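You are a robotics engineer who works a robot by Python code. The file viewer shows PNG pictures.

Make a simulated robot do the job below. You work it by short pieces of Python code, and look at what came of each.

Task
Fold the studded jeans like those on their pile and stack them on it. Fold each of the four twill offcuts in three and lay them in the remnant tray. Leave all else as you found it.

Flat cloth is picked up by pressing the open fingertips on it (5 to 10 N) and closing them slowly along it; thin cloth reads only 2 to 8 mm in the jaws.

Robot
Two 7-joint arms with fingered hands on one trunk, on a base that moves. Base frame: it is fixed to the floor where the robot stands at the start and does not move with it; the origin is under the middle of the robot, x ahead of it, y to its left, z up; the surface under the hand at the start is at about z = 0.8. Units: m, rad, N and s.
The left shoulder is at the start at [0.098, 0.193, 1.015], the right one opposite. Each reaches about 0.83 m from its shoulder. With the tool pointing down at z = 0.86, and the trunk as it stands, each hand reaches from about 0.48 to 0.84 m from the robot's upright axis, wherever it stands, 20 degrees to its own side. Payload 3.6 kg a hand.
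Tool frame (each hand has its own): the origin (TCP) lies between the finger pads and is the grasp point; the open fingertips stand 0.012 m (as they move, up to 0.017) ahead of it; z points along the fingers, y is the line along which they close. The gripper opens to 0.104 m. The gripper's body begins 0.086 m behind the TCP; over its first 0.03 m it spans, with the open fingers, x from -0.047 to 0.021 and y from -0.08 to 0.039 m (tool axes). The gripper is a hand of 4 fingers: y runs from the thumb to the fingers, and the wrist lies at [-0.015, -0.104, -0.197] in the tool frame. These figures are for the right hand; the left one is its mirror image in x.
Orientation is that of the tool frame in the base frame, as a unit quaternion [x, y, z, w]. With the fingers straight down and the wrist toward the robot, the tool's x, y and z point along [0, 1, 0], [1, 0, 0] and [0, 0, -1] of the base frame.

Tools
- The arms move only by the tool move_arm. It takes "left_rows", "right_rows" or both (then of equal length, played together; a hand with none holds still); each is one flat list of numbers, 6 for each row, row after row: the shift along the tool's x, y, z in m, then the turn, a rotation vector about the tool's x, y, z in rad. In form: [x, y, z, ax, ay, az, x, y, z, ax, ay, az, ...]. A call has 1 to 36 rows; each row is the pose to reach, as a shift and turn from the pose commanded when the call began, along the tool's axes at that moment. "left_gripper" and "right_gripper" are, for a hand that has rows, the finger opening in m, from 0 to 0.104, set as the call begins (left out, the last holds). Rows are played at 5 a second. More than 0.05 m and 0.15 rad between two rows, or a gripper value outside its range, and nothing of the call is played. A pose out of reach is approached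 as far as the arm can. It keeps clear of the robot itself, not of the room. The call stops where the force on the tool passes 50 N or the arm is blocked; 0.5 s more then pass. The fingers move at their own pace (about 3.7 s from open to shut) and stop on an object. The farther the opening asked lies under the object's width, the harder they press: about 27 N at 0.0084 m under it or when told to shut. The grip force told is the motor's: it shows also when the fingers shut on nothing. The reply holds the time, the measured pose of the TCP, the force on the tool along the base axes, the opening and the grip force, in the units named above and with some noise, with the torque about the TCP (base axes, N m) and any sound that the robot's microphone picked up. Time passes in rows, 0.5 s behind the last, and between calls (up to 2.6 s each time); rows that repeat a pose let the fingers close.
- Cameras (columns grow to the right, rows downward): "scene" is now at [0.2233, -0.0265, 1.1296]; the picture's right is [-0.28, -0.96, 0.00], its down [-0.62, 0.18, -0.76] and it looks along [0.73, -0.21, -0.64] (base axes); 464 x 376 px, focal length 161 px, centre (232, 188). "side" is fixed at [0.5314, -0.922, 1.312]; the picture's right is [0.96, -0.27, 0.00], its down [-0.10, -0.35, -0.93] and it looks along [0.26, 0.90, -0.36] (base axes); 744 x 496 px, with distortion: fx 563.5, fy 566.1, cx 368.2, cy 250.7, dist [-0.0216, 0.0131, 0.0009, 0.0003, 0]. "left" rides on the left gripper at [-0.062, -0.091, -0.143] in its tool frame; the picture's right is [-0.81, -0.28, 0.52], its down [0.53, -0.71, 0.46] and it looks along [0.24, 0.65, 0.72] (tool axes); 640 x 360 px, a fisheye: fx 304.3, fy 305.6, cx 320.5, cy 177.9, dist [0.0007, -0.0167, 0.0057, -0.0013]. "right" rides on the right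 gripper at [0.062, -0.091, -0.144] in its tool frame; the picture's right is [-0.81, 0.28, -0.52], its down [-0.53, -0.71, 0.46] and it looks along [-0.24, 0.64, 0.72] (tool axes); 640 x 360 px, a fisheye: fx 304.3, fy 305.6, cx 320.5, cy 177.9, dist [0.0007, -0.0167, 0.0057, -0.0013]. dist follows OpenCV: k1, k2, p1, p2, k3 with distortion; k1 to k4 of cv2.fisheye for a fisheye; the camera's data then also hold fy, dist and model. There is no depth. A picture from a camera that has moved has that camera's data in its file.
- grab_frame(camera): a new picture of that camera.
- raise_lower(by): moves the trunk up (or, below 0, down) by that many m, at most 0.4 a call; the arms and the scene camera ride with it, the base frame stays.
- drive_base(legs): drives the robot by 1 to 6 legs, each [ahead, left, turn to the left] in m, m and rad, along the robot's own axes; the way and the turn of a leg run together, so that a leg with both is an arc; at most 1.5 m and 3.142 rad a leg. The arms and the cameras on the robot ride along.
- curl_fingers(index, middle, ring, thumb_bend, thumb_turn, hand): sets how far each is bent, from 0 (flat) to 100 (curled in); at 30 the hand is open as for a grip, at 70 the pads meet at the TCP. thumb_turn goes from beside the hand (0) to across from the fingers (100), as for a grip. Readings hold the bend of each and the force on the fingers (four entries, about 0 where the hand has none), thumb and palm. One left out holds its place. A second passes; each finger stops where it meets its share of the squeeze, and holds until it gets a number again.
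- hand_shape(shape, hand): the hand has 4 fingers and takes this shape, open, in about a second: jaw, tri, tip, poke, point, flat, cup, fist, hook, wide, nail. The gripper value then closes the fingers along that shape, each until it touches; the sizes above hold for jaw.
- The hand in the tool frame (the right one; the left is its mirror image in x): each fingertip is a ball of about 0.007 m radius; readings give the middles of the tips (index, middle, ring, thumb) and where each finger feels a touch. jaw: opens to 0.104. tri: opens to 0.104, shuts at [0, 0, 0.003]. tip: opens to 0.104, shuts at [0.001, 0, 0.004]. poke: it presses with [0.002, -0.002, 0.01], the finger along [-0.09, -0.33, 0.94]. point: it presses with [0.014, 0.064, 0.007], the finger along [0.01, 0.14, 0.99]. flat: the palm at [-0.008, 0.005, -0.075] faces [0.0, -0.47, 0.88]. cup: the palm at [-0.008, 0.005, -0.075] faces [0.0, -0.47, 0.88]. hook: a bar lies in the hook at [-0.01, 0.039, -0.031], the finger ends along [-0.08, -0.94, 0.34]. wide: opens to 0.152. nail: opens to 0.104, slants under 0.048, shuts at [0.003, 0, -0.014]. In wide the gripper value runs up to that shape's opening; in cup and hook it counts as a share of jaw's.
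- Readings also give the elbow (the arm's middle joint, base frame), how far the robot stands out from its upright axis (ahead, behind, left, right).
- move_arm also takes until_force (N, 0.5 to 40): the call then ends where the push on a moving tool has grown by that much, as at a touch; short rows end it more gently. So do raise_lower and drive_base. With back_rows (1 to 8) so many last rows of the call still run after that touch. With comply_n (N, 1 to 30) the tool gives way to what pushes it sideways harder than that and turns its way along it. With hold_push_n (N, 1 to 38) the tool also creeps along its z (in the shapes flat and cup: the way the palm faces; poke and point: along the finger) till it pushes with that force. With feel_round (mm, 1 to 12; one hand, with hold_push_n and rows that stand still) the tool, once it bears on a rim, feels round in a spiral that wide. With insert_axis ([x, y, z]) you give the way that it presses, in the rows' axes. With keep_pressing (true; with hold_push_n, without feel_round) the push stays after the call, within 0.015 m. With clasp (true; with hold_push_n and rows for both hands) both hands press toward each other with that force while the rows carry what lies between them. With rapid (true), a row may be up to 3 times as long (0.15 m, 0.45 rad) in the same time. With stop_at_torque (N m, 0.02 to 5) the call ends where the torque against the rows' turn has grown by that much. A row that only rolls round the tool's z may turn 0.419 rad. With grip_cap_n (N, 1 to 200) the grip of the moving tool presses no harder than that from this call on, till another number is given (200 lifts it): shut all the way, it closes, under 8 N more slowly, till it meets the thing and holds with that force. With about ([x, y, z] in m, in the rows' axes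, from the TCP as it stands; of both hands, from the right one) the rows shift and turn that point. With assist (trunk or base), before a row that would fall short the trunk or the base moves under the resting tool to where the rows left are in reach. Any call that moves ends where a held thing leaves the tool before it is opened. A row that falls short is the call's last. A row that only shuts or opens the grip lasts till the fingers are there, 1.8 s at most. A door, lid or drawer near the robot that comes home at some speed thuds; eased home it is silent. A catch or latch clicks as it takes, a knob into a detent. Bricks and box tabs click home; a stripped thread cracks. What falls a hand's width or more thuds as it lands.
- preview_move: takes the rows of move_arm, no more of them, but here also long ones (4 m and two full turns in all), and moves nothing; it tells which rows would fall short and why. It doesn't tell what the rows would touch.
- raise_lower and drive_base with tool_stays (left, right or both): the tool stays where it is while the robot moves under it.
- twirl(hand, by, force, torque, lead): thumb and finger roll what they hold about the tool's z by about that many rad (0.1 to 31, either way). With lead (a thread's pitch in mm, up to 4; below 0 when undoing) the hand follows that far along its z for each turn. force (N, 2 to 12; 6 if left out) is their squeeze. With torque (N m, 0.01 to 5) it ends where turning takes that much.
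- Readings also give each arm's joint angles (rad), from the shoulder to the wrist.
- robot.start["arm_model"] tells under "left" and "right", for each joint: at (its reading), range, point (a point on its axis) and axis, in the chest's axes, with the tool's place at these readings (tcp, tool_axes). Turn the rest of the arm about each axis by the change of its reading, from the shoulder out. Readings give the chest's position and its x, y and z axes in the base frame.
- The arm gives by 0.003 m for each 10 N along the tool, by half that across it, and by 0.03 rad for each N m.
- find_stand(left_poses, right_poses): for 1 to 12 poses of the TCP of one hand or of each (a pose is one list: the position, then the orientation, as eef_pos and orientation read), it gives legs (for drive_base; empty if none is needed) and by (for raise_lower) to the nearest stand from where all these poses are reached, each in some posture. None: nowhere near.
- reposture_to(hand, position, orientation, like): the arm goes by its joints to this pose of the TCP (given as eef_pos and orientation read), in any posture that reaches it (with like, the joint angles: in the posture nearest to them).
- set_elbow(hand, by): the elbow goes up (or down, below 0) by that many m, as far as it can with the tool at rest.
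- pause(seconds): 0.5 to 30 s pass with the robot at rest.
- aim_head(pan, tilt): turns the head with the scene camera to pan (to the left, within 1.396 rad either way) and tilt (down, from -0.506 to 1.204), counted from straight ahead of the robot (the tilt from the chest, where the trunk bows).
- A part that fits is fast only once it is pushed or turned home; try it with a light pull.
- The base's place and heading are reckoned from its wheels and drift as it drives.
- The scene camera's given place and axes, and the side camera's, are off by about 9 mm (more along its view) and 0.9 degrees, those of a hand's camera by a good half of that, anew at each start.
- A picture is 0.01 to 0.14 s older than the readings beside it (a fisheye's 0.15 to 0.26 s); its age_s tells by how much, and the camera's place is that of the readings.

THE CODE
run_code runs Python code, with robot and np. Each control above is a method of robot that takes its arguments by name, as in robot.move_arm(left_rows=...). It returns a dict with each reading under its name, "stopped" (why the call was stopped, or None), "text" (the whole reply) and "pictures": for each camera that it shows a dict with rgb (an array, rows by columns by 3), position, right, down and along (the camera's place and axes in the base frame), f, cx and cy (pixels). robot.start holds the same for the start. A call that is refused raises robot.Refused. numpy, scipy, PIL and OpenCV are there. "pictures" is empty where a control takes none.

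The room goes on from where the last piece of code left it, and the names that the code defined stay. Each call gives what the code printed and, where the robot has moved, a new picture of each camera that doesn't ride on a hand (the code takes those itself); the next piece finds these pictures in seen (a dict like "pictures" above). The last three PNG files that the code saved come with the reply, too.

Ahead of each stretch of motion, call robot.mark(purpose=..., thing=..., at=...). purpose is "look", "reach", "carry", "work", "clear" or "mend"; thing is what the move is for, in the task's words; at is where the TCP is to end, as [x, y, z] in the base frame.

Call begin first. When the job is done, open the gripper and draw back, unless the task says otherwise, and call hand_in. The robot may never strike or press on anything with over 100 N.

Request:
begin()

```text
The code runs in /workdir/runs/start0.
time: 0.0
left_eef_pos: [0.5314, 0.1221, 0.9707]
left_orientation: [0.707, 0.707, 0.001, 0.001]
left_ft_force: [0.0, 0.0, 0.0]
left_wrist_torque: [0.0, 0.0, 0.0]
left_width: 0.1037
left_finger_force: 0.1
left_shape: jaw
left_bend: [30.0, 30.0, 30.0, 30.0, 97.0]
left_finger forces: [0.1, 0.0, 0.0, 0.0, 0.0, 0.1]
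left_fingertips: [[-0.006, 0.058, 0.003], [0.011, 0.0597, 0.0037], [0.0269, 0.0604, 0.0], [-0.0001, -0.0593, 0.0019]]
left_joint angles: [2.033, 0.606, -0.791, 2.03, 1.025, -2.009, 1.028]
left_elbow: [0.365, 0.353, 0.985]
right_eef_pos: [0.375, -0.3139, 0.9874]
right_orientation: [0.708, 0.706, 0.0, 0.0]
right_ft_force: [0.0, 0.0, 0.0]
right_wrist_torque: [0.0, 0.0, 0.0]
right_width: 0.1037
right_finger_force: 0.1
right_shape: jaw
right_bend: [30.0, 30.0, 30.0, 30.0, 97.0]
right_finger forces: [0.0, 0.0, 0.0, 0.0, 0.0, 0.1]
right_fingertips: [[0.0068, 0.058, 0.0024], [-0.0109, 0.0589, 0.0037], [-0.0281, 0.0593, -0.0002], [-0.0001, -0.0587, 0.0028]]
right_joint angles: [1.279, 2.323, -0.272, 2.379, 1.998, -0.876, 0.55]
right_elbow: [-0.002, -0.426, 1.199]
trunk travel left (down, up): [-0.242, 0.294]
robot x, y, heading: [0.0, -0.0016, 0.003]
stands out: [0.61, 0.29, 0.43, 0.5]
chest position: [0.0819, 0.0, 1.0267]
chest axes: [[0.7969, 0.0, -0.6042], [0.0, 1.0, 0.0], [0.6042, 0.0, 0.7969]]
head pan, tilt: [-0.283, 0.7]
at 0 s; pictures: scene, side
```

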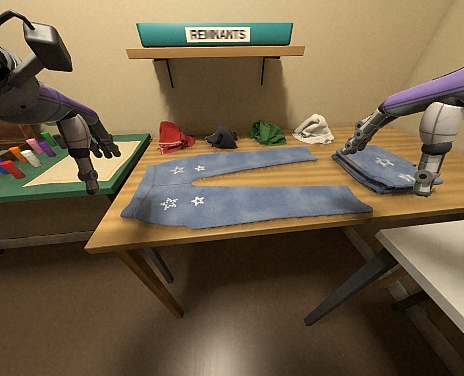

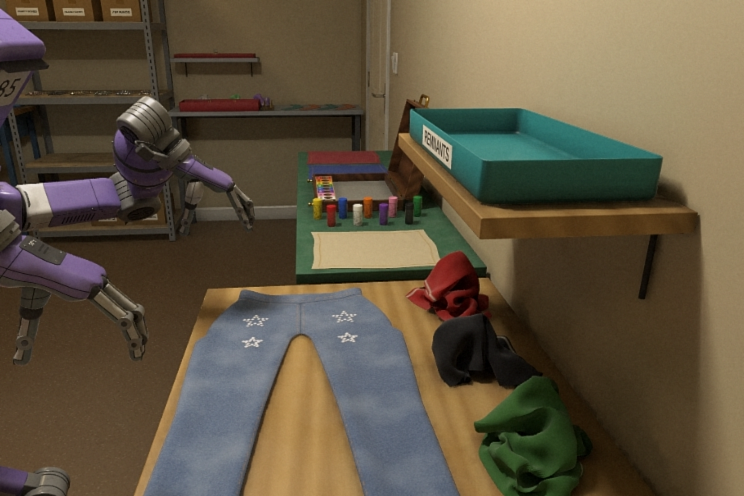

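```python
import numpy as np, cv2
from PIL import Image
print(robot.start.keys())
for k,v in robot.start['pictures'].items():
    print(k,{a:(b if a!='rgb' else b.shape) for a,b in v.items()})
print(robot.start['arm_model'])
def save(name,rgb,scale=1,crop=None):
    im=rgb
    if crop is not None:
        x0,y0,x1,y1=crop; im=im[y0:y1,x0:x1]
    if scale!=1: im=cv2.resize(im,None,fx=scale,fy=scale,interpolation=cv2.INTER_CUBIC)
    Image.fromarray(im).save(name)
P0=robot.start['pictures']
save('a.png',P0['scene']['rgb'],3)
save('b.png',P0['side']['rgb'],2)
r=robot.grab_frame(camera='right')
print(type(r), r.keys())
```

```text
dict_keys(['stopped', 'text', 'time', 'left_eef_pos', 'left_orientation', 'left_ft_force', 'left_wrist_torque', 'left_width', 'left_finger_force', 'left_shape', 'left_bend', 'left_finger forces', 'left_fingertips', 'left_joint angles', 'left_elbow', 'right_eef_pos', 'right_orientation', 'right_ft_force', 'right_wrist_torque', 'right_width', 'right_finger_force', 'right_shape', 'right_bend', 'right_finger forces', 'right_fingertips', 'right_joint angles', 'right_elbow', 'trunk travel left (down, up)', 'robot x, y, heading', 'stands out', 'chest position', 'chest axes', 'head pan, tilt', 'pictures', 'arm_model'])
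scene {'position': array([ 0.2233, -0.0265,  1.1296]), 'right': array([-0.279 , -0.9603,  0.    ]), 'down': array([-0.6188,  0.1798, -0.7647]), 'along': array([ 0.7344, -0.2134, -0.6443]), 'f': 161.1, 'cx': 232.0, 'cy': 188.0, 'age_s': 0.09, 'rgb': (376, 464, 3)}
right {'position': array([ 0.2845, -0.252 ,  1.1314]), 'right': array([ 0.2737, -0.8114,  0.5165]), 'down': array([-0.7145, -0.531 , -0.4555]), 'along': array([ 0.6438, -0.2444, -0.7251]), 'f': 304.3, 'cx': 320.5, 'cy': 177.9, 'fy': 305.6, 'dist': array([ 0.0007, -0.0167,  0.0057, -0.0013]), 'model': 'fisheye', 'age_s': 0.24, 'rgb': (360, 640, 3)}
left {'position': array([0.4398, 0.06  , 1.1136]), 'right': array([-0.275 , -0.8096, -0.5185]), 'down': array([-0.7115,  0.5341, -0.4566]), 'along': array([ 0.6465,  0.2434, -0.723 ]), 'f': 304.3, 'cx': 320.5, 'cy': 177.9, 'fy': 305.6, 'dist': array([ 0.0007, -0.0167,  0.0057, -0.0013]), 'model': 'fisheye', 'age_s': 0.215, 'rgb': (360, 640, 3)}
side {'position': array([ 0.5314, -0.922 ,  1.312 ]), 'right': array([ 0.9618, -0.2738,  0.    ]), 'down': array([-0.0985, -0.3459, -0.9331]), 'along': array([ 0.2555,  0.8974, -0.3597]), 'f': 563.5, 'cx': 368.2, 'cy': 250.7, 'fy': 566.1, 'dist': array([-0.0216,  0.0131,  0.0009,  0.0003,  0.    ]), 'model': 'radial', 'age_s': 0.099, 'rgb': (496, 744, 3)}
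{'left': {'at': [2.03296, 0.60528, -0.78994, 2.02929, 1.02486, -2.00975, 1.02817], 'range': [[-1.15192, 2.96706], [-0.40143, 2.56563], [-2.56563, 2.56563], [0.03491, 2.51327], [-2.86234, 2.86234], [-2.00713, 2.00713], [-3.00197, 3.00197]], 'point': [[0.02, 0.1246, 0.0], [0.02, 0.1926, 0.0], [0.0889, 0.2459, 0.0343], [0.2511, 0.3531, 0.138], [0.2449, 0.289, 0.2101], [0.1895, 0.1371, 0.3206], [0.2424, 0.1371, 0.3057]], 'axis': [[0.0, -1.0, 0.0], [-0.4458, 0.0, 0.8951], [-0.7361, -0.569, -0.3666], [0.6752, -0.5789, -0.4572], [0.2828, 0.7756, -0.5643], [-0.2318, -0.5156, -0.8249], [-0.9627, 0.0, 0.2705]], 'slides': [False, False, False, False, False, False, False], 'tcp': [0.3921, 0.1221, 0.227], 'tool_axes': [[0.0002, 1.0, 0.0008], [0.7954, -0.0007, 0.6061], [0.6061, 0.0005, -0.7954]]}, 'right': {'at': [1.2788, 2.32356, -0.27297, 2.37958, 1.99893, -0.87581, 0.55048], 'range': [[-1.15192, 2.96706], [-0.40143, 2.56563], [-2.56563, 2.56563], [0.03491, 2.51327], [-2.86234, 2.86234], [-2.00713, 2.00713], [-3.00197, 3.00197]], 'point': [[0.02, -0.1246, 0.0], [0.02, -0.1926, 0.0], [-0.0413, -0.2609, 0.0184], [-0.1707, -0.4257, 0.0866], [-0.1008, -0.4073, 0.1508], [0.0549, -0.3289, 0.24], [0.1078, -0.3289, 0.2249]], 'axis': [[0.0, -1.0, 0.0], [-0.2878, 0.0, -0.9577], [-0.6547, -0.7298, 0.1968], [-0.5954, 0.6584, 0.4605], [0.7951, 0.4007, 0.4552], [0.1424, -0.853, 0.5021], [0.962, -0.0002, -0.2732]], 'slides': [False, False, False, False, False, False, False], 'tcp': [0.2573, -0.3139, 0.1458], 'tool_axes': [[0.0006, 1.0, 0.0013], [0.7971, -0.0013, 0.6038], [0.6038, 0.0007, -0.7971]]}}
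<class 'dict'> dict_keys(['stopped', 'text', 'taken', 'pictures'])
at 0 s; pictures: a.png, b.png
```

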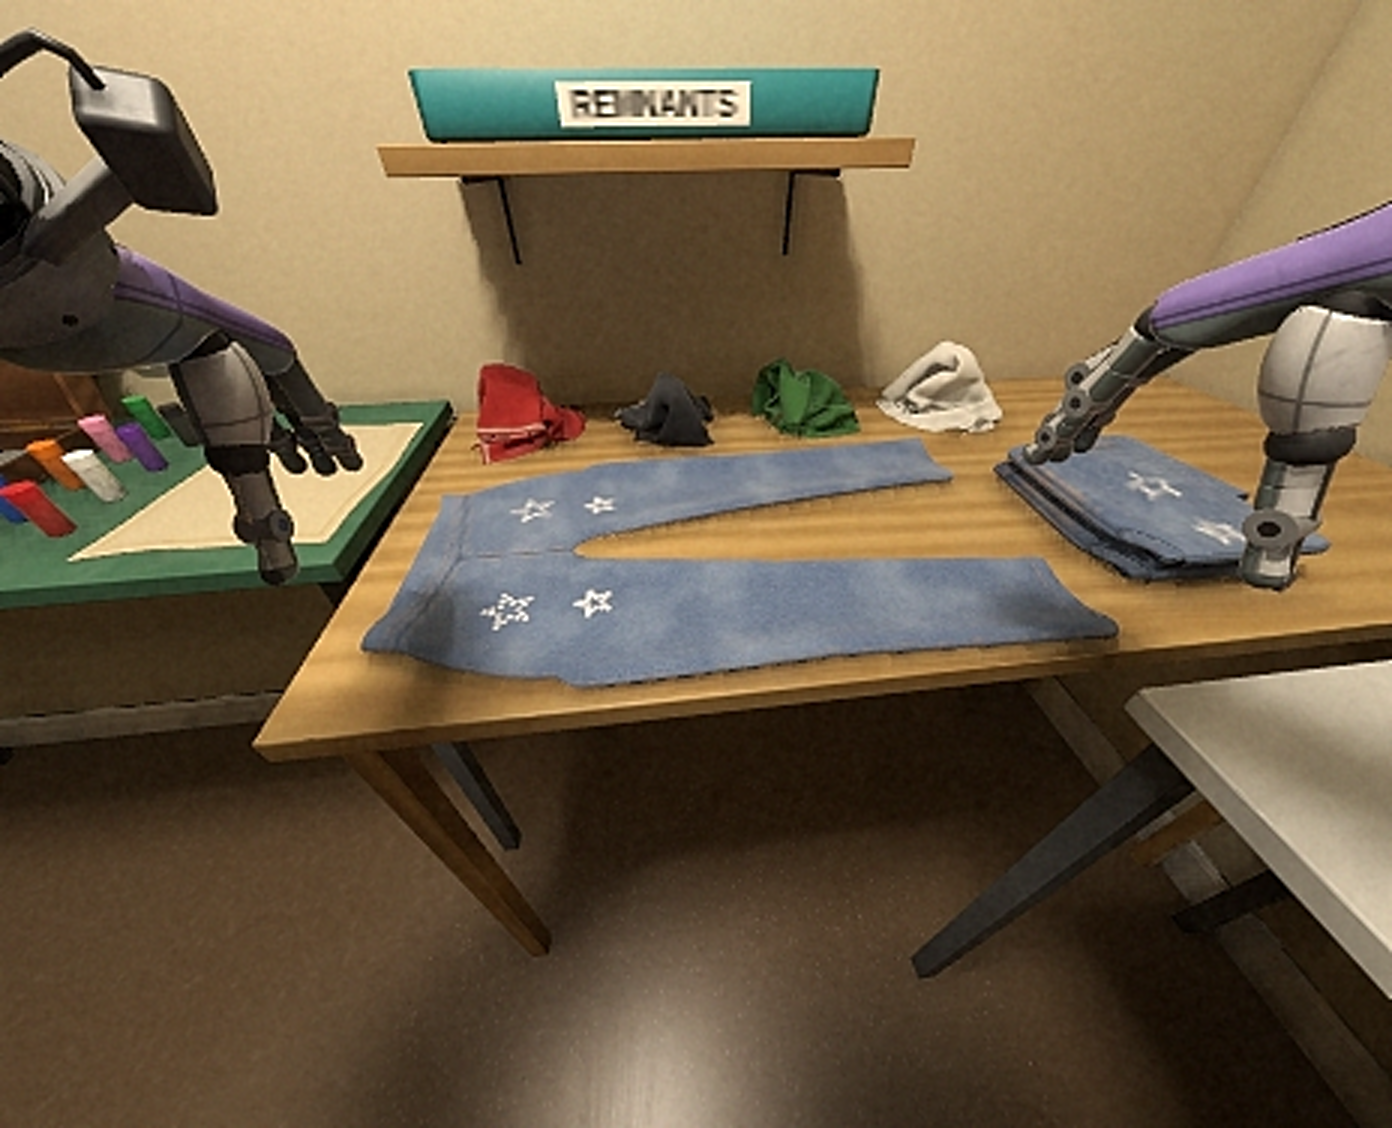

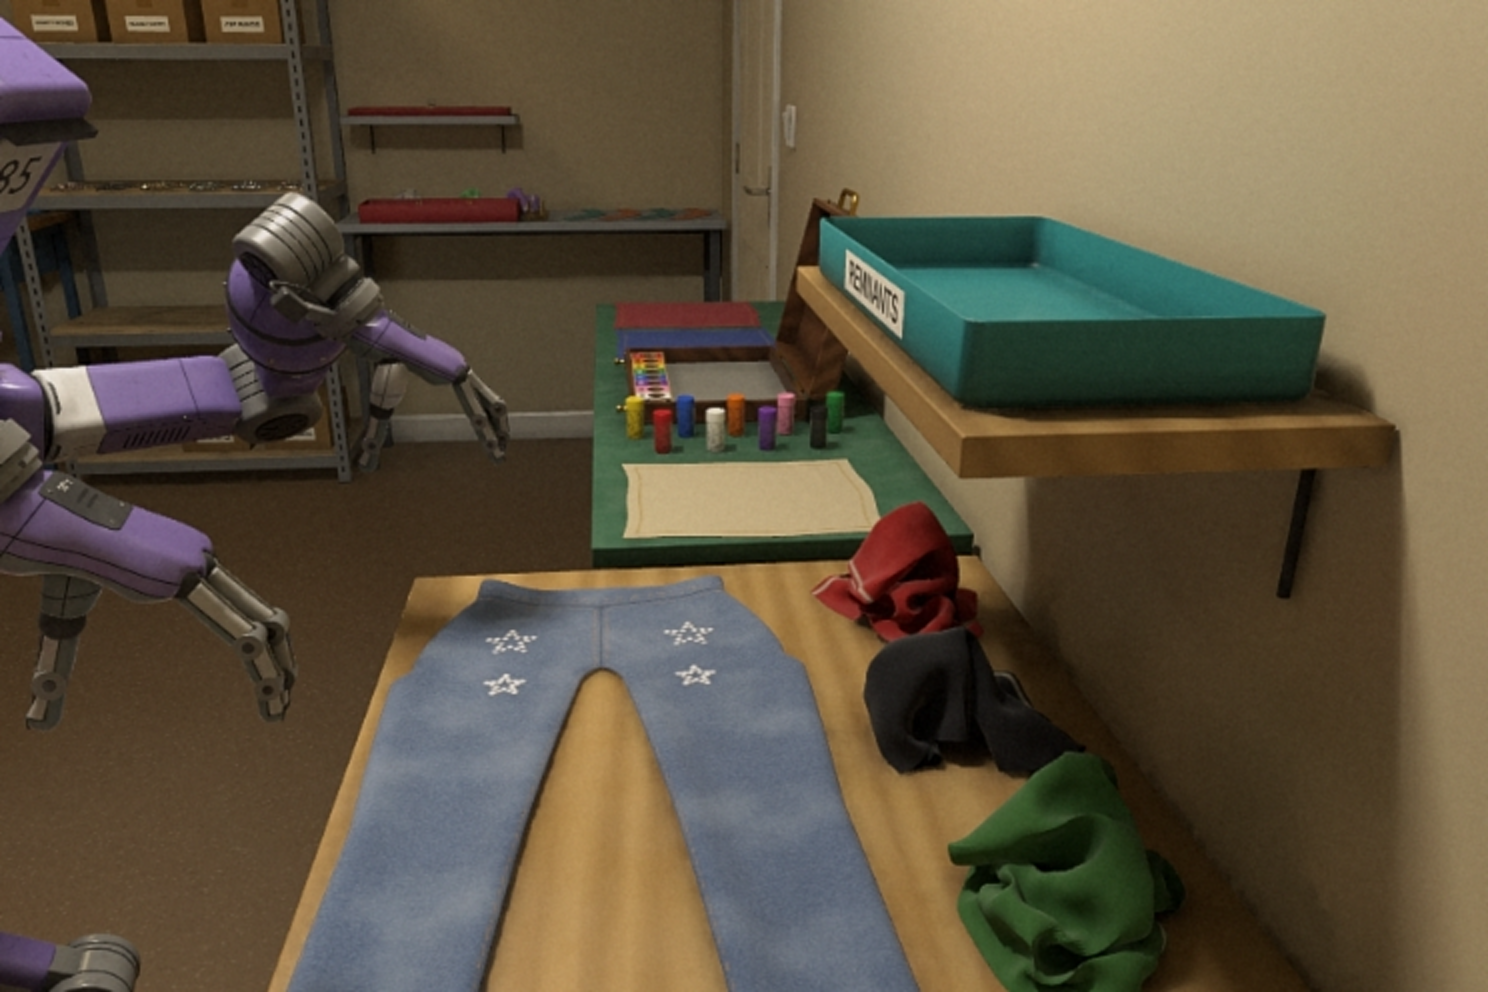

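```python
save('a.png',P0['right']['rgb'],2)
save('b.png',P0['left']['rgb'],2)
save('c.png',P0['scene']['rgb'],8,(315,125,464,215))
```

```text
at 0 s; pictures: a.png, b.png, c.png
```

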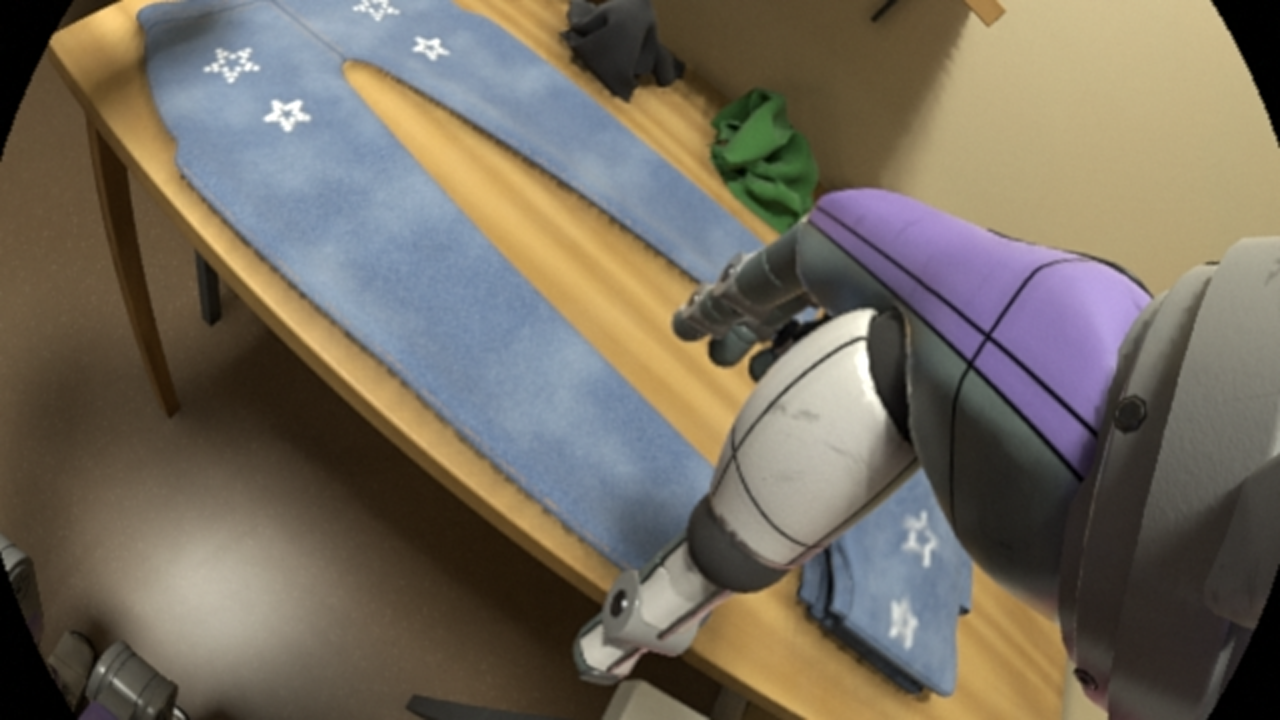

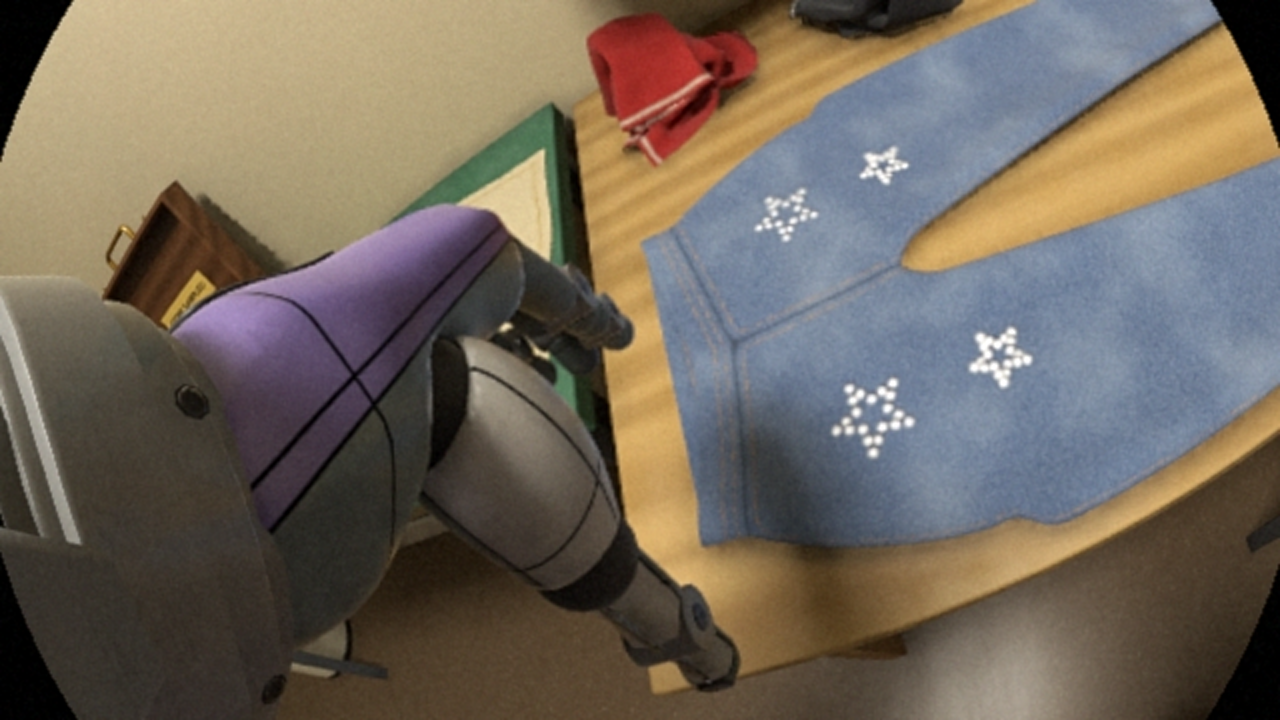

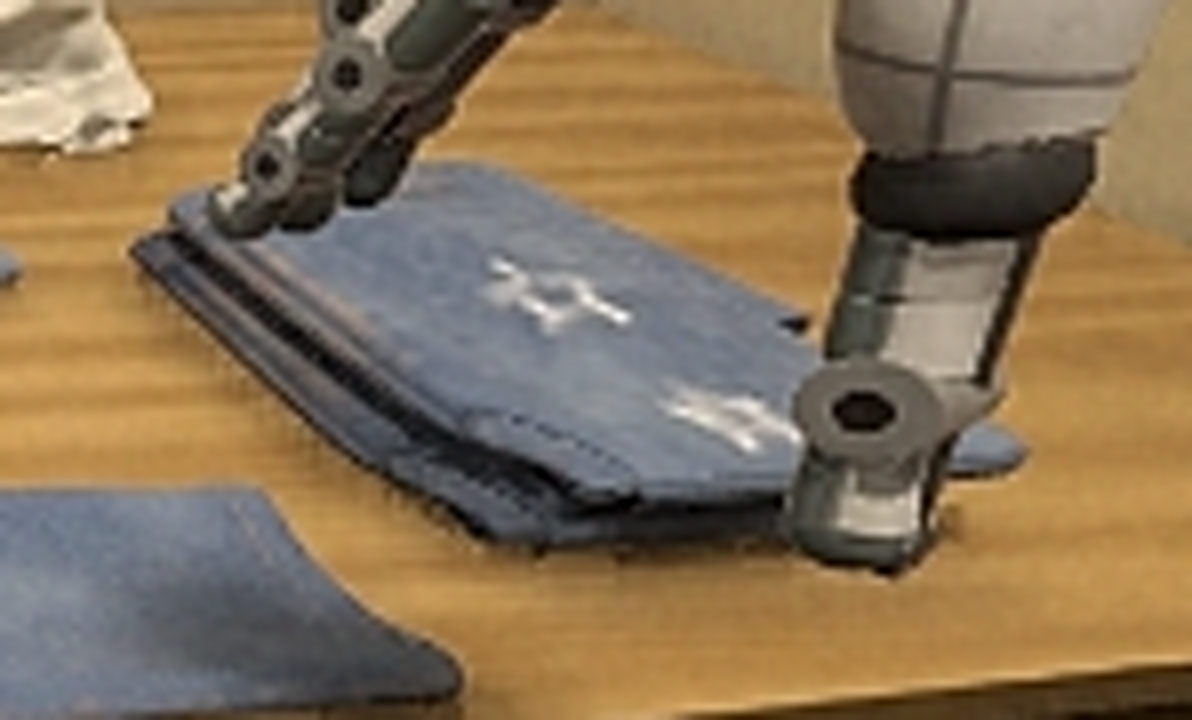

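```python
def ray(c,u,v):
    fy=c.get('fy',c['f']); K=np.array([[c['f'],0,c['cx']],[0,fy,c['cy']],[0,0,1.]])
    p=np.array([[[u,v]]],float)
    m=c.get('model')
    if m=='fisheye':
        xd=(u-c['cx'])/c['f']; yd=(v-c['cy'])/fy; td=np.hypot(xd,yd); k=c['dist']; t=td
        for _ in range(20): t=td/(1+k[0]*t**2+k[1]*t**4+k[2]*t**6+k[3]*t**8)
        s=np.sin(t)/max(td,1e-9); d=np.array([xd*s,yd*s,np.cos(t)])
    elif m=='radial':
        x,y=cv2.undistortPoints(p,K,np.array(c['dist']))[0,0]; d=np.array([x,y,1])
    else: d=np.array([(u-c['cx'])/c['f'],(v-c['cy'])/fy,1])
    d=d[0]*np.array(c['right'])+d[1]*np.array(c['down'])+d[2]*np.array(c['along'])
    return np.array(c['position']),d/np.linalg.norm(d)
def hit(c,u,v,z):
    o,d=ray(c,u,v); return o+d*(z-o[2])/d[2]
def proj(c,X):
    X=np.asarray(X,float); D=X-np.array(c['position'])
    x=D@np.array(c['right']); y=D@np.array(c['down']); z=D@np.array(c['along'])
    fy=c.get('fy',c['f']); m=c.get('model')
    if m=='fisheye':
        r=np.hypot(x,y); t=np.arctan2(r,z); k=c['dist']; td=t*(1+k[0]*t**2+k[1]*t**4+k[2]*t**6+k[3]*t**8)
        s=td/np.maximum(r,1e-9); xd=x*s; yd=y*s; bad=t>1.4
    else:
        bad=z<0.02; z=np.maximum(z,0.02); xd=x/z; yd=y/z
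        if m=='radial':
            k1,k2,p1,p2,k3=c['dist']; r2=xd**2+yd**2; q=1+k1*r2+k2*r2**2+k3*r2**3
            xd,yd=xd*q+2*p1*xd*yd+p2*(r2+2*xd**2), yd*q+p1*(r2+2*yd**2)+2*p2*xd*yd
    u=c['f']*xd+c['cx']; v=fy*yd+c['cy']
    return np.stack([np.where(bad,-1e3,u),np.where(bad,-1e3,v)],-1)
def tri(*obs):
    A=np.zeros((3,3));b=np.zeros(3);R=[]
    for c,u,v in obs:
        o,d=ray(c,u,v); M=np.eye(3)-np.outer(d,d); A+=M;b+=M@o;R.append((o,M))
    X=np.linalg.solve(A,b); return X.round(4),[round(float(np.linalg.norm(M@(X-o))),4) for o,M in R]
def top(c,z,xr=(0.3,1.1),yr=(-1.0,0.3),res=1000,grid=0.1):
    xs=np.arange(xr[1],xr[0],-1/res); ys=np.arange(yr[1],yr[0],-1/res)
    Y,X=np.meshgrid(ys,xs); uv=proj(c,np.stack([X,Y,np.full_like(X,z)],-1)).astype(np.float32)
    im=cv2.remap(c['rgb'],uv[...,0],uv[...,1],cv2.INTER_CUBIC).copy()
    if grid:
        ov=im.copy()
        for x in np.arange(np.ceil(xr[0]/grid)*grid,xr[1],grid):
            r=int(round((xr[1]-x)*res)); cv2.line(ov,(0,r),(im.shape[1],r),(255,255,0),1); cv2.putText(im,'%.2f'%x,(2,r-2),0,0.45,(255,255,255),1);cv2.putText(ov,'%.2f'%x,(2,r-2),0,0.45,(255,255,255),1)
        for y in np.arange(np.ceil(yr[0]/grid)*grid,yr[1],grid):
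            r=int(round((yr[1]-y)*res)); cv2.line(ov,(r,0),(r,im.shape[0]),(255,255,0),1); cv2.putText(im,'%.2f'%y,(r+2,12),0,0.45,(255,255,255),1);cv2.putText(ov,'%.2f'%y,(r+2,12),0,0.45,(255,255,255),1)
        im=cv2.addWeighted(im,0.65,ov,0.35,0)
    return im
S,D,L,R=P0['scene'],P0['side'],P0['left'],P0['right']
print('star big near',tri((S,507/3,611/3),(D,511/2,642/2),(L,873/2,416/2),(R,232/2,64/2)))
print('star small near',tri((S,594/3,603/3),(D,505/2,685/2),(L,1000/2,356/2),(R,287/2,114/2)))
print('star big far',tri((S,532/3,511/3),(D,689/2,633/2),(L,786/2,214/2),(R,376/2,6/2)))
print('star small far',tri((S,599/3,505/3),(D,695/2,676/2),(L,883/2,165/2),(R,430/2,48/2)))
print('table corner',tri((S,254/3,742/3),(D,413/2,577/2),(L,652/2,692/2),(R,50/2,43/2)))
print('tray FL top',tri((S,409/3,70/3),(D,820/2,219/2)))
print('tray FR top',tri((S,879/3,69/3),(D,966/2,322/2)))
print('shelf FL top',tri((S,378/3,148/3),(D,797/2,267/2)))
print('shelf FR top',tri((S,915/3,139/3),(D,962/2,438/2)))
print('shelf FR bot',tri((S,910/3,167/3),(D,961/2,476/2)))
save('a.png',top(S,0.8));save('b.png',top(D,0.8));save('c.png',top(R,0.8))
```

```text
star big near (array([0.5886, 0.0515, 0.801 ]), [0.0069, 0.0032, 0.0012, 0.0099])
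star small near (array([ 0.5757, -0.0283,  0.8014]), [0.0059, 0.003, 0.0014, 0.0091])
star big far (array([0.7563, 0.0231, 0.8016]), [0.0068, 0.0034, 0.001, 0.01])
star small far (array([ 0.7431, -0.0566,  0.8019]), [0.0052, 0.0039, 0.0016, 0.0089])
table corner (array([0.5029, 0.2319, 0.7972]), [0.0072, 0.0061, 0.0012, 0.0125])
tray FL top (array([0.8849, 0.0478, 1.1868]), [0.0021, 0.0021])
tray FR top (array([ 0.8122, -0.3826,  1.1897]), [0.0048, 0.0048])
shelf FL top (array([0.8798, 0.0928, 1.1356]), [0.0003, 0.0003])
shelf FR top (array([ 0.7923, -0.4264,  1.1396]), [0.0041, 0.0041])
shelf FR bot (array([ 0.7927, -0.4278,  1.1185]), [0.0031, 0.0031])
at 0 s; pictures: a.png, b.png, c.png
```

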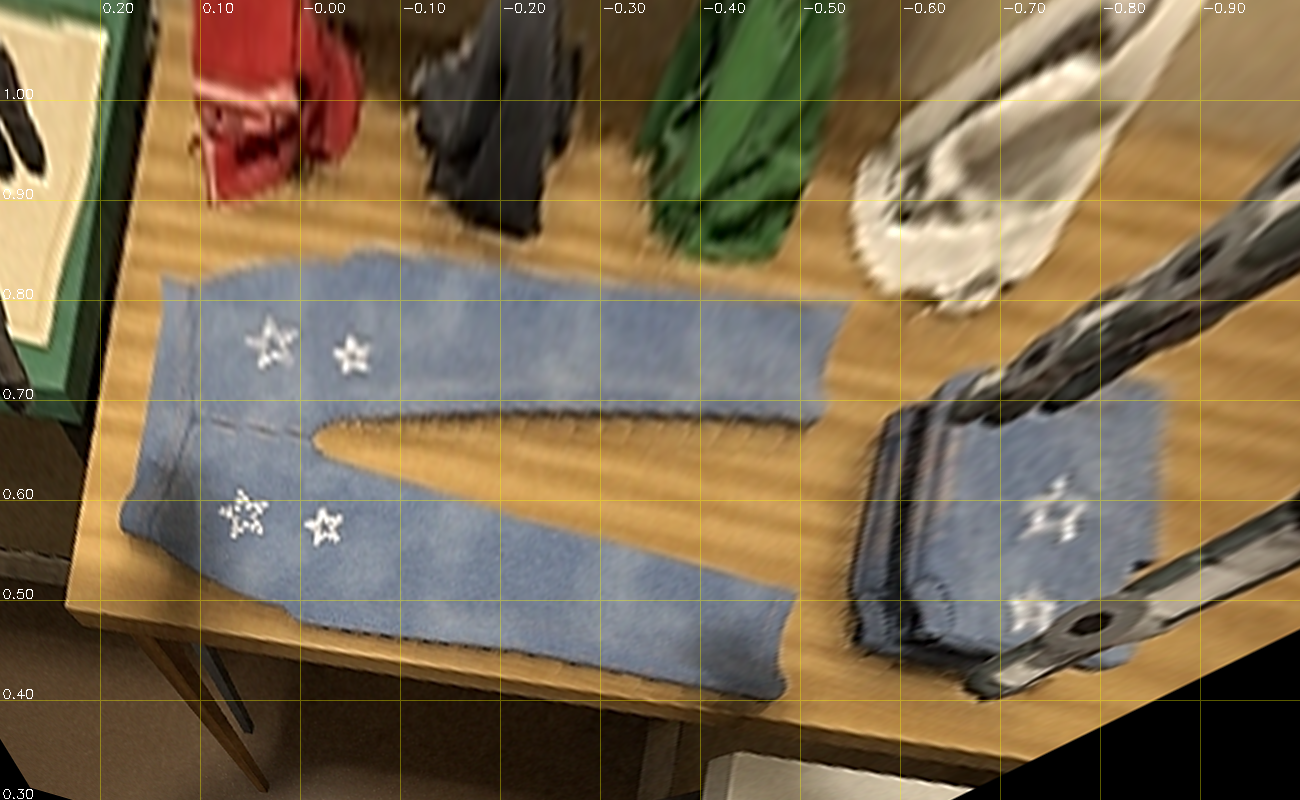

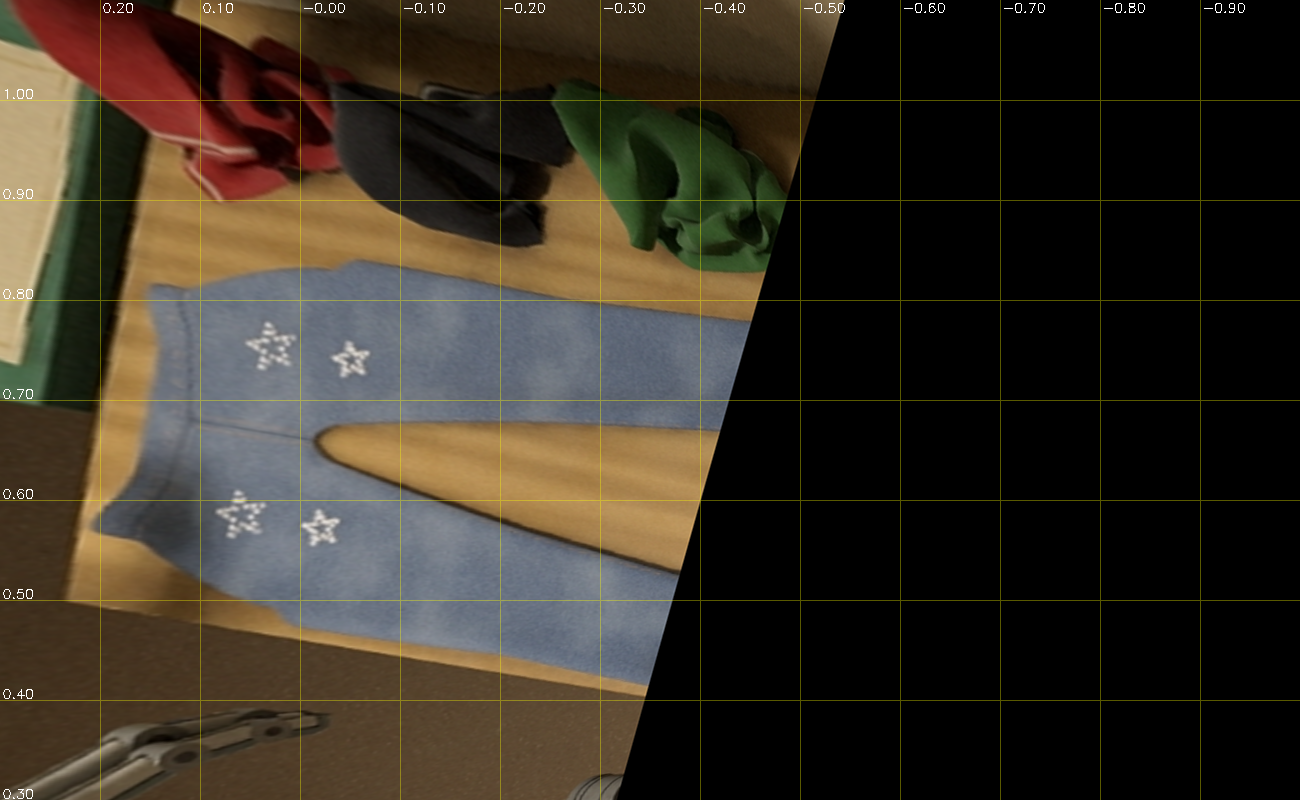

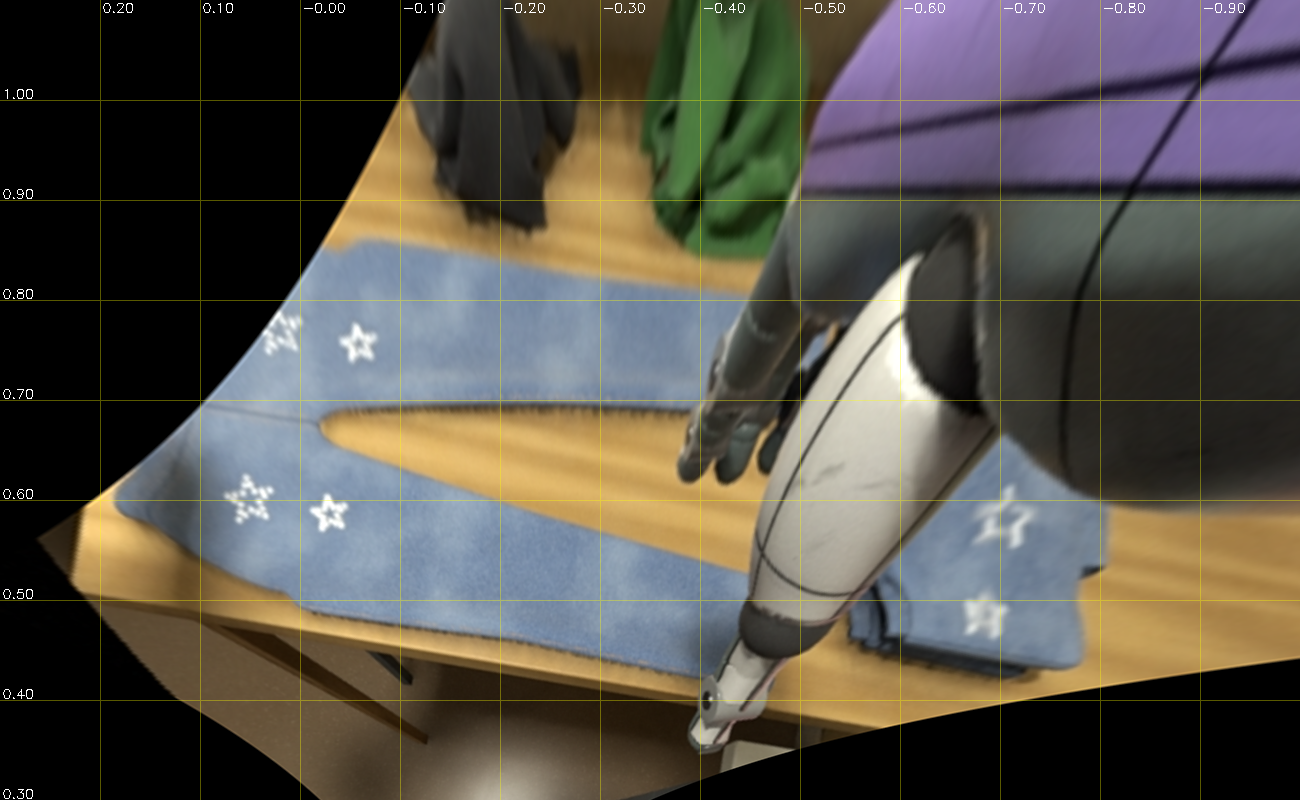

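```python
def grab(cam,n=1):
    ims=[]
    for i in range(n):
        c=robot.grab_frame(camera=cam)['pictures'][cam]; ims.append(c['rgb'].astype(np.float32))
    c=dict(c); c['rgb']=np.clip(np.mean(ims,0),0,255).astype(np.uint8); return c
print('white leg foot',hit(S,922/3,972/3,0),hit(R,410/2,708/2,0))
print('wood leg foot',hit(S,545/3,952/3,0),hit(R,172/2,415/2,0))
print('white corner',tri((S,1138/3,689/3),(R,626/2,680/2)))
print('base wheel',[hit(R,120/2,645/2,z) for z in (0.1,0.2,0.3)],[hit(R,175/2,690/2,z) for z in (0.1,0.2,0.3)])
print('base in side',[hit(D,135/2,960/2,z) for z in (0.1,0.2,0.3)])
print('pile stars',tri((S,1153/3,486/3),(R,920/2,538/2)),tri((S,1218/3,533/3),(R,903/2,622/2)))
Ra=grab('right',8); Sa=grab('scene',8)
save('a.png',Ra['rgb'],8,(380,225,510,360))
save('b.png',top(Sa,0.835,(0.35,0.8),(-0.9,-0.45),2000))
save('c.png',top(Ra,0.835,(0.35,0.8),(-0.9,-0.45),2000))
r=robot.pause if False else None
```

```text
white leg foot [ 0.2947143  -0.47372023  0.        ] [ 0.30622009 -0.4666128   0.        ]
wood leg foot [0.51488898 0.18086755 0.        ] [0.53629008 0.17556378 0.        ]
white corner (array([ 0.3494, -0.4238,  0.8091]), [0.0045, 0.0045])
base wheel [array([0.13920894, 0.01059724, 0.1       ]), array([ 0.15329572, -0.01486303,  0.2       ]), array([ 0.1673825, -0.0403233,  0.3      ])] [array([ 0.13227702, -0.10033673,  0.1       ]), array([ 0.14703589, -0.11504134,  0.2       ]), array([ 0.16179476, -0.12974594,  0.3       ])]
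base in side [array([0.03752743, 0.55834437, 0.1       ]), array([0.078276  , 0.43620374, 0.2       ]), array([0.11902456, 0.31406312, 0.3       ])]
pile stars (array([ 0.5178, -0.614 ,  0.8649]), [0.0034, 0.0034]) (array([ 0.4486, -0.6166,  0.852 ]), [0.0042, 0.0042])
at 0 s; pictures: a.png, b.png, c.png
```

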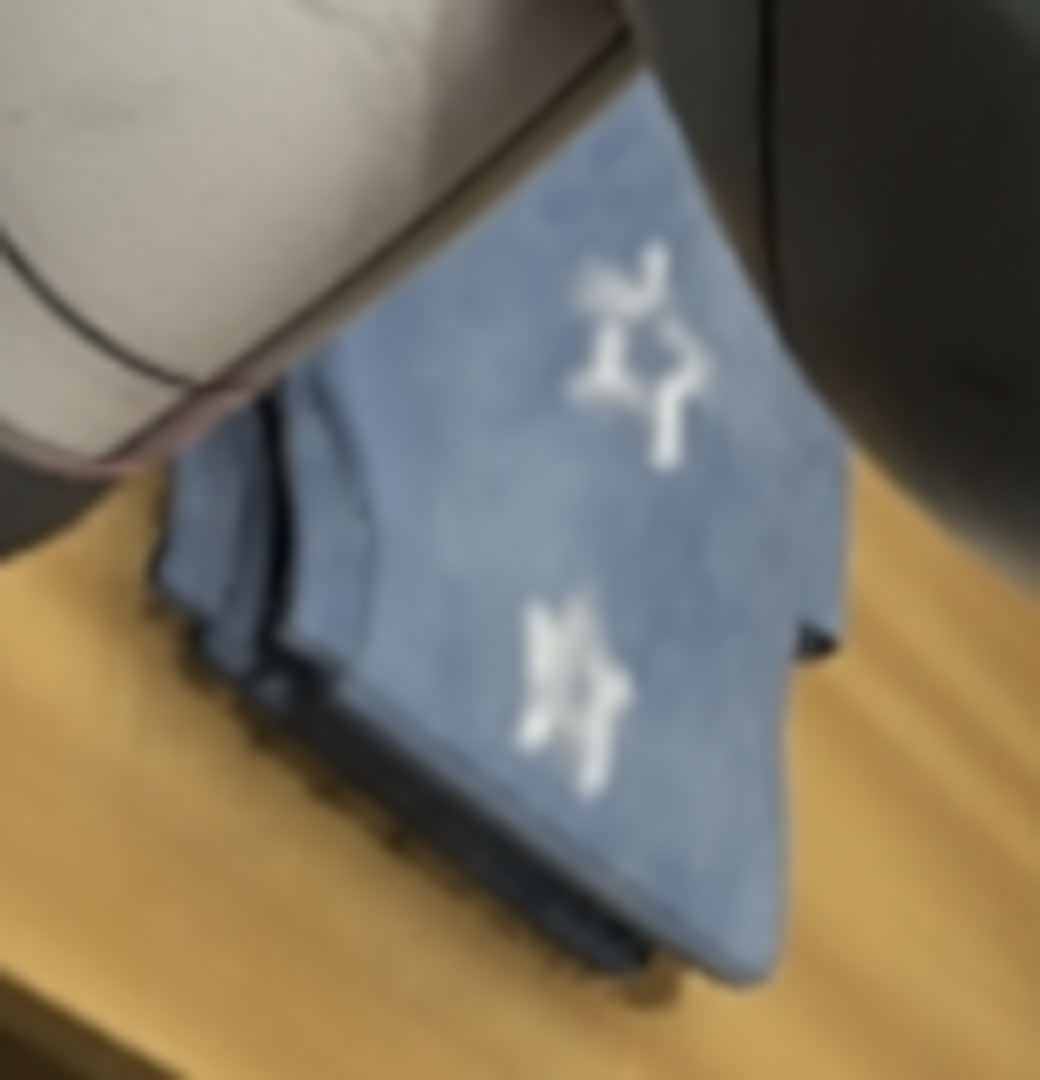

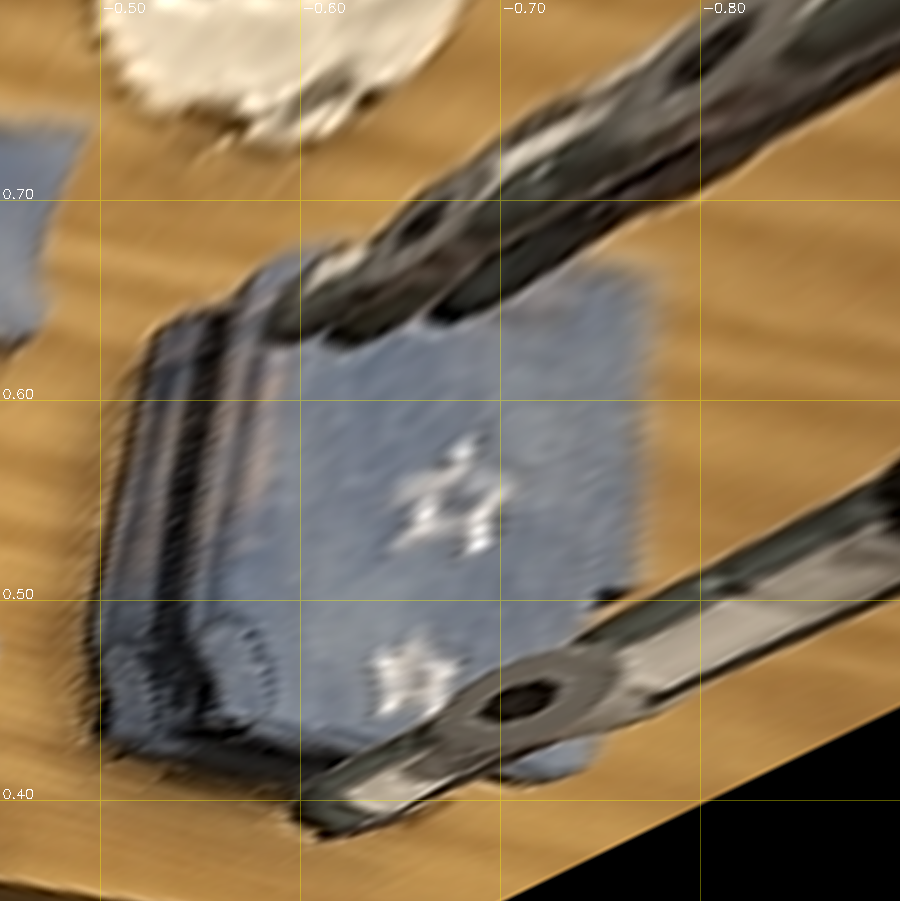

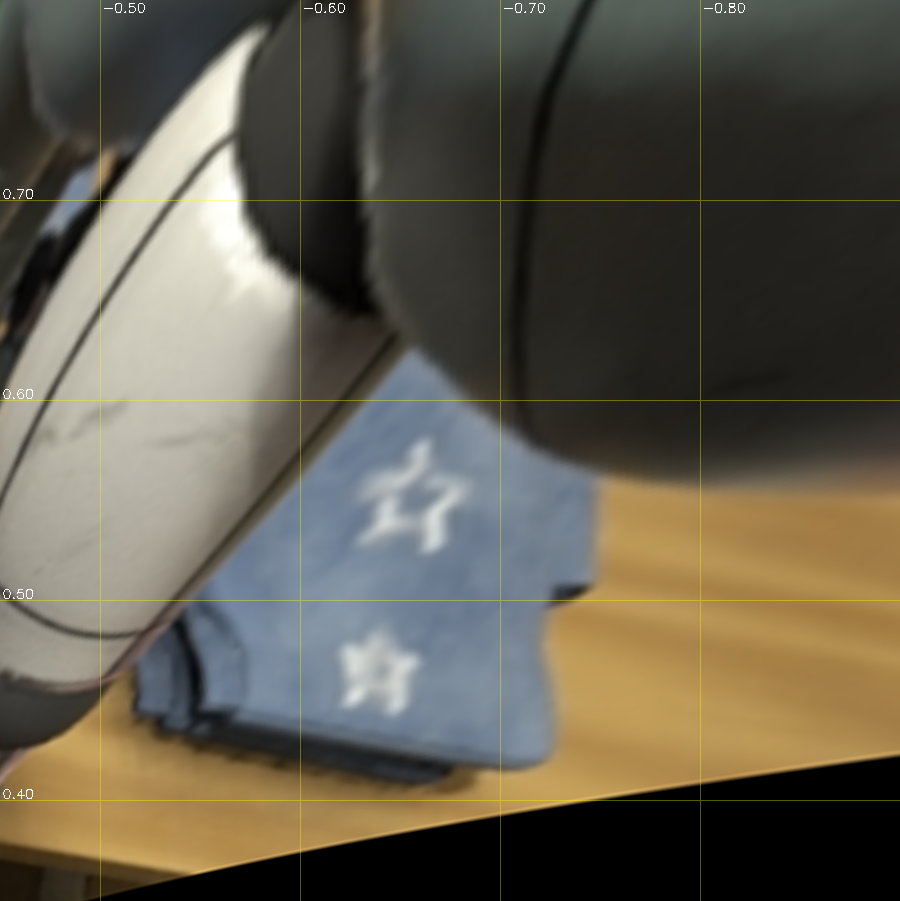

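```python
from scipy.spatial.transform import Rotation as Rot, Slerp
from scipy.optimize import least_squares
AM=robot.start['arm_model']; st=dict(robot.start)
def fk(h,q,chest=None):
    m=AM[h]; Rm=np.eye(3); t=np.zeros(3); pts=[]
    for i in range(7):
        a=np.array(m['axis'][i]); p=np.array(m['point'][i]); pts.append(Rm@p+t)
        Ri=Rot.from_rotvec(a/np.linalg.norm(a)*(q[i]-m['at'][i])).as_matrix()
        t=Rm@(p-Ri@p)+t; Rm=Rm@Ri
    P=Rm@np.array(m['tcp'])+t; A=Rm@np.array(m['tool_axes']).T
    cp,ca=chest if chest is not None else (np.array(st['chest position']),np.array(st['chest axes']).T)
    return ca@P+cp, ca@A, [ca@p+cp for p in pts]
def ik(h,P,A,q0=None,chest=None,n=1):
    rg=np.array(AM[h]['range']); best=None; rng=np.random.default_rng(0)
    q0=np.array(st[h+'_joint angles']) if q0 is None else np.array(q0)
    for k in range(n):
        qs=np.clip(q0 if k==0 else rng.uniform(rg[:,0],rg[:,1]),rg[:,0]+1e-3,rg[:,1]-1e-3)
        def f(q):
            p,a,_=fk(h,q,chest); return np.r_[p-P,0.2*Rot.from_matrix(A.T@a).as_rotvec(),0.001*(q-qs)]
        s=least_squares(f,qs,bounds=(rg[:,0],rg[:,1]),max_nfev=40); e=np.linalg.norm(s.fun[:6])
        if best is None or e<best[1]: best=(s.x,e)
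        if e<1e-3: break
    return best
TH=-0.162; U=np.array([np.cos(TH),np.sin(TH),0]); V=np.array([-np.sin(TH),np.cos(TH),0]); O=np.array([0.5,0.232,0])
def W(u,v,z): return O+u*U+v*V+np.array([0,0,z])
def T(p): p=np.asarray(p,float); return np.array([(p-O)@U,(p-O)@V,p[2]])
A0=np.array([[0,1,0],[1,0,0],[0,0,-1.]]).T
def ori(yaw=0,pitch=0,roll=0):
    # degrees; yaw from the table's inward direction, pitch>0 swings the fingers forward, roll>0 swings them to the left
    return (Rot.from_euler('z',TH+np.radians(yaw))*Rot.from_euler('y',-np.radians(pitch))*Rot.from_euler('x',np.radians(roll))).as_matrix()@A0
def pose7(p,A): return [float(x) for x in p]+[float(x) for x in Rot.from_matrix(A).as_quat()]
for h in ('left','right'):
    p,a,pts=fk(h,st[h+'_joint angles']); print(h,p.round(3),np.round(pts,3).tolist())
print('robot',T([0,0,0]))
J={k:T(hit(S,u/3,v/3,0.802)).round(3) for k,(u,v) in dict(wn=(362,648),wf=(443,495),hno=(1117,632),hni=(1043,559),hfi=(953,479),hfo=(920,439),crotch=(575,548),hipn=(580,686),hipf=(596,465)).items()}
print(J)
print(robot.find_stand(left_poses=[pose7(W(0.34,-0.06,0.81),ori(0)),pose7(W(0.09,-0.06,0.81),ori(0)),pose7(W(0.2,-0.06,0.95),ori(0))],right_poses=[pose7(W(0.38,-0.69,0.81),ori(0)),pose7(W(0.04,-0.69,0.81),ori(0)),pose7(W(0.2,-0.69,0.95),ori(0))]))
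print(robot.find_stand(left_poses=[pose7(W(0.53,-0.3,1.16),ori(0,20)),pose7(W(0.2,-0.2,0.81),ori(0))],right_poses=[pose7(W(0.53,-0.5,1.16),ori(0,20)),pose7(W(0.2,-0.5,0.81),ori(0))]))
```

```text
left [0.531 0.122 0.97 ] [[0.098, 0.125, 1.015], [0.098, 0.193, 1.015], [0.173, 0.246, 1.0], [0.365, 0.353, 0.985], [0.404, 0.289, 1.046], [0.427, 0.137, 1.167], [0.46, 0.137, 1.124]]
right [ 0.375 -0.314  0.988] [[0.098, -0.125, 1.015], [0.098, -0.193, 1.015], [0.06, -0.261, 1.066], [-0.002, -0.426, 1.199], [0.093, -0.407, 1.208], [0.271, -0.329, 1.185], [0.304, -0.329, 1.141]]
robot [-0.45603351 -0.30960852  0.        ]
{'wn': array([ 0.077, -0.044,  0.802]), 'wf': array([ 0.328, -0.045,  0.802]), 'hno': array([ 0.014, -0.712,  0.802]), 'hni': array([ 0.118, -0.715,  0.802]), 'hfi': array([ 0.288, -0.707,  0.802]), 'hfo': array([ 0.406, -0.72 ,  0.802]), 'crotch': array([ 0.198, -0.218,  0.802]), 'hipn': array([ 0.014, -0.235,  0.802]), 'hipf': array([ 0.383, -0.234,  0.802])}
{'stopped': None, 'text': 'legs: [[0.15, -0.075, 0.0]]\nby: -0.2', 'legs': [[0.15, -0.075, 0.0]], 'by': -0.2, 'pictures': {}}
{'stopped': None, 'text': 'legs: [[0.3, -0.15, 0.0]]\nby: 0.2', 'legs': [[0.3, -0.15, 0.0]], 'by': 0.2, 'pictures': {}}
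at 0 s; pictures: scene, side
```

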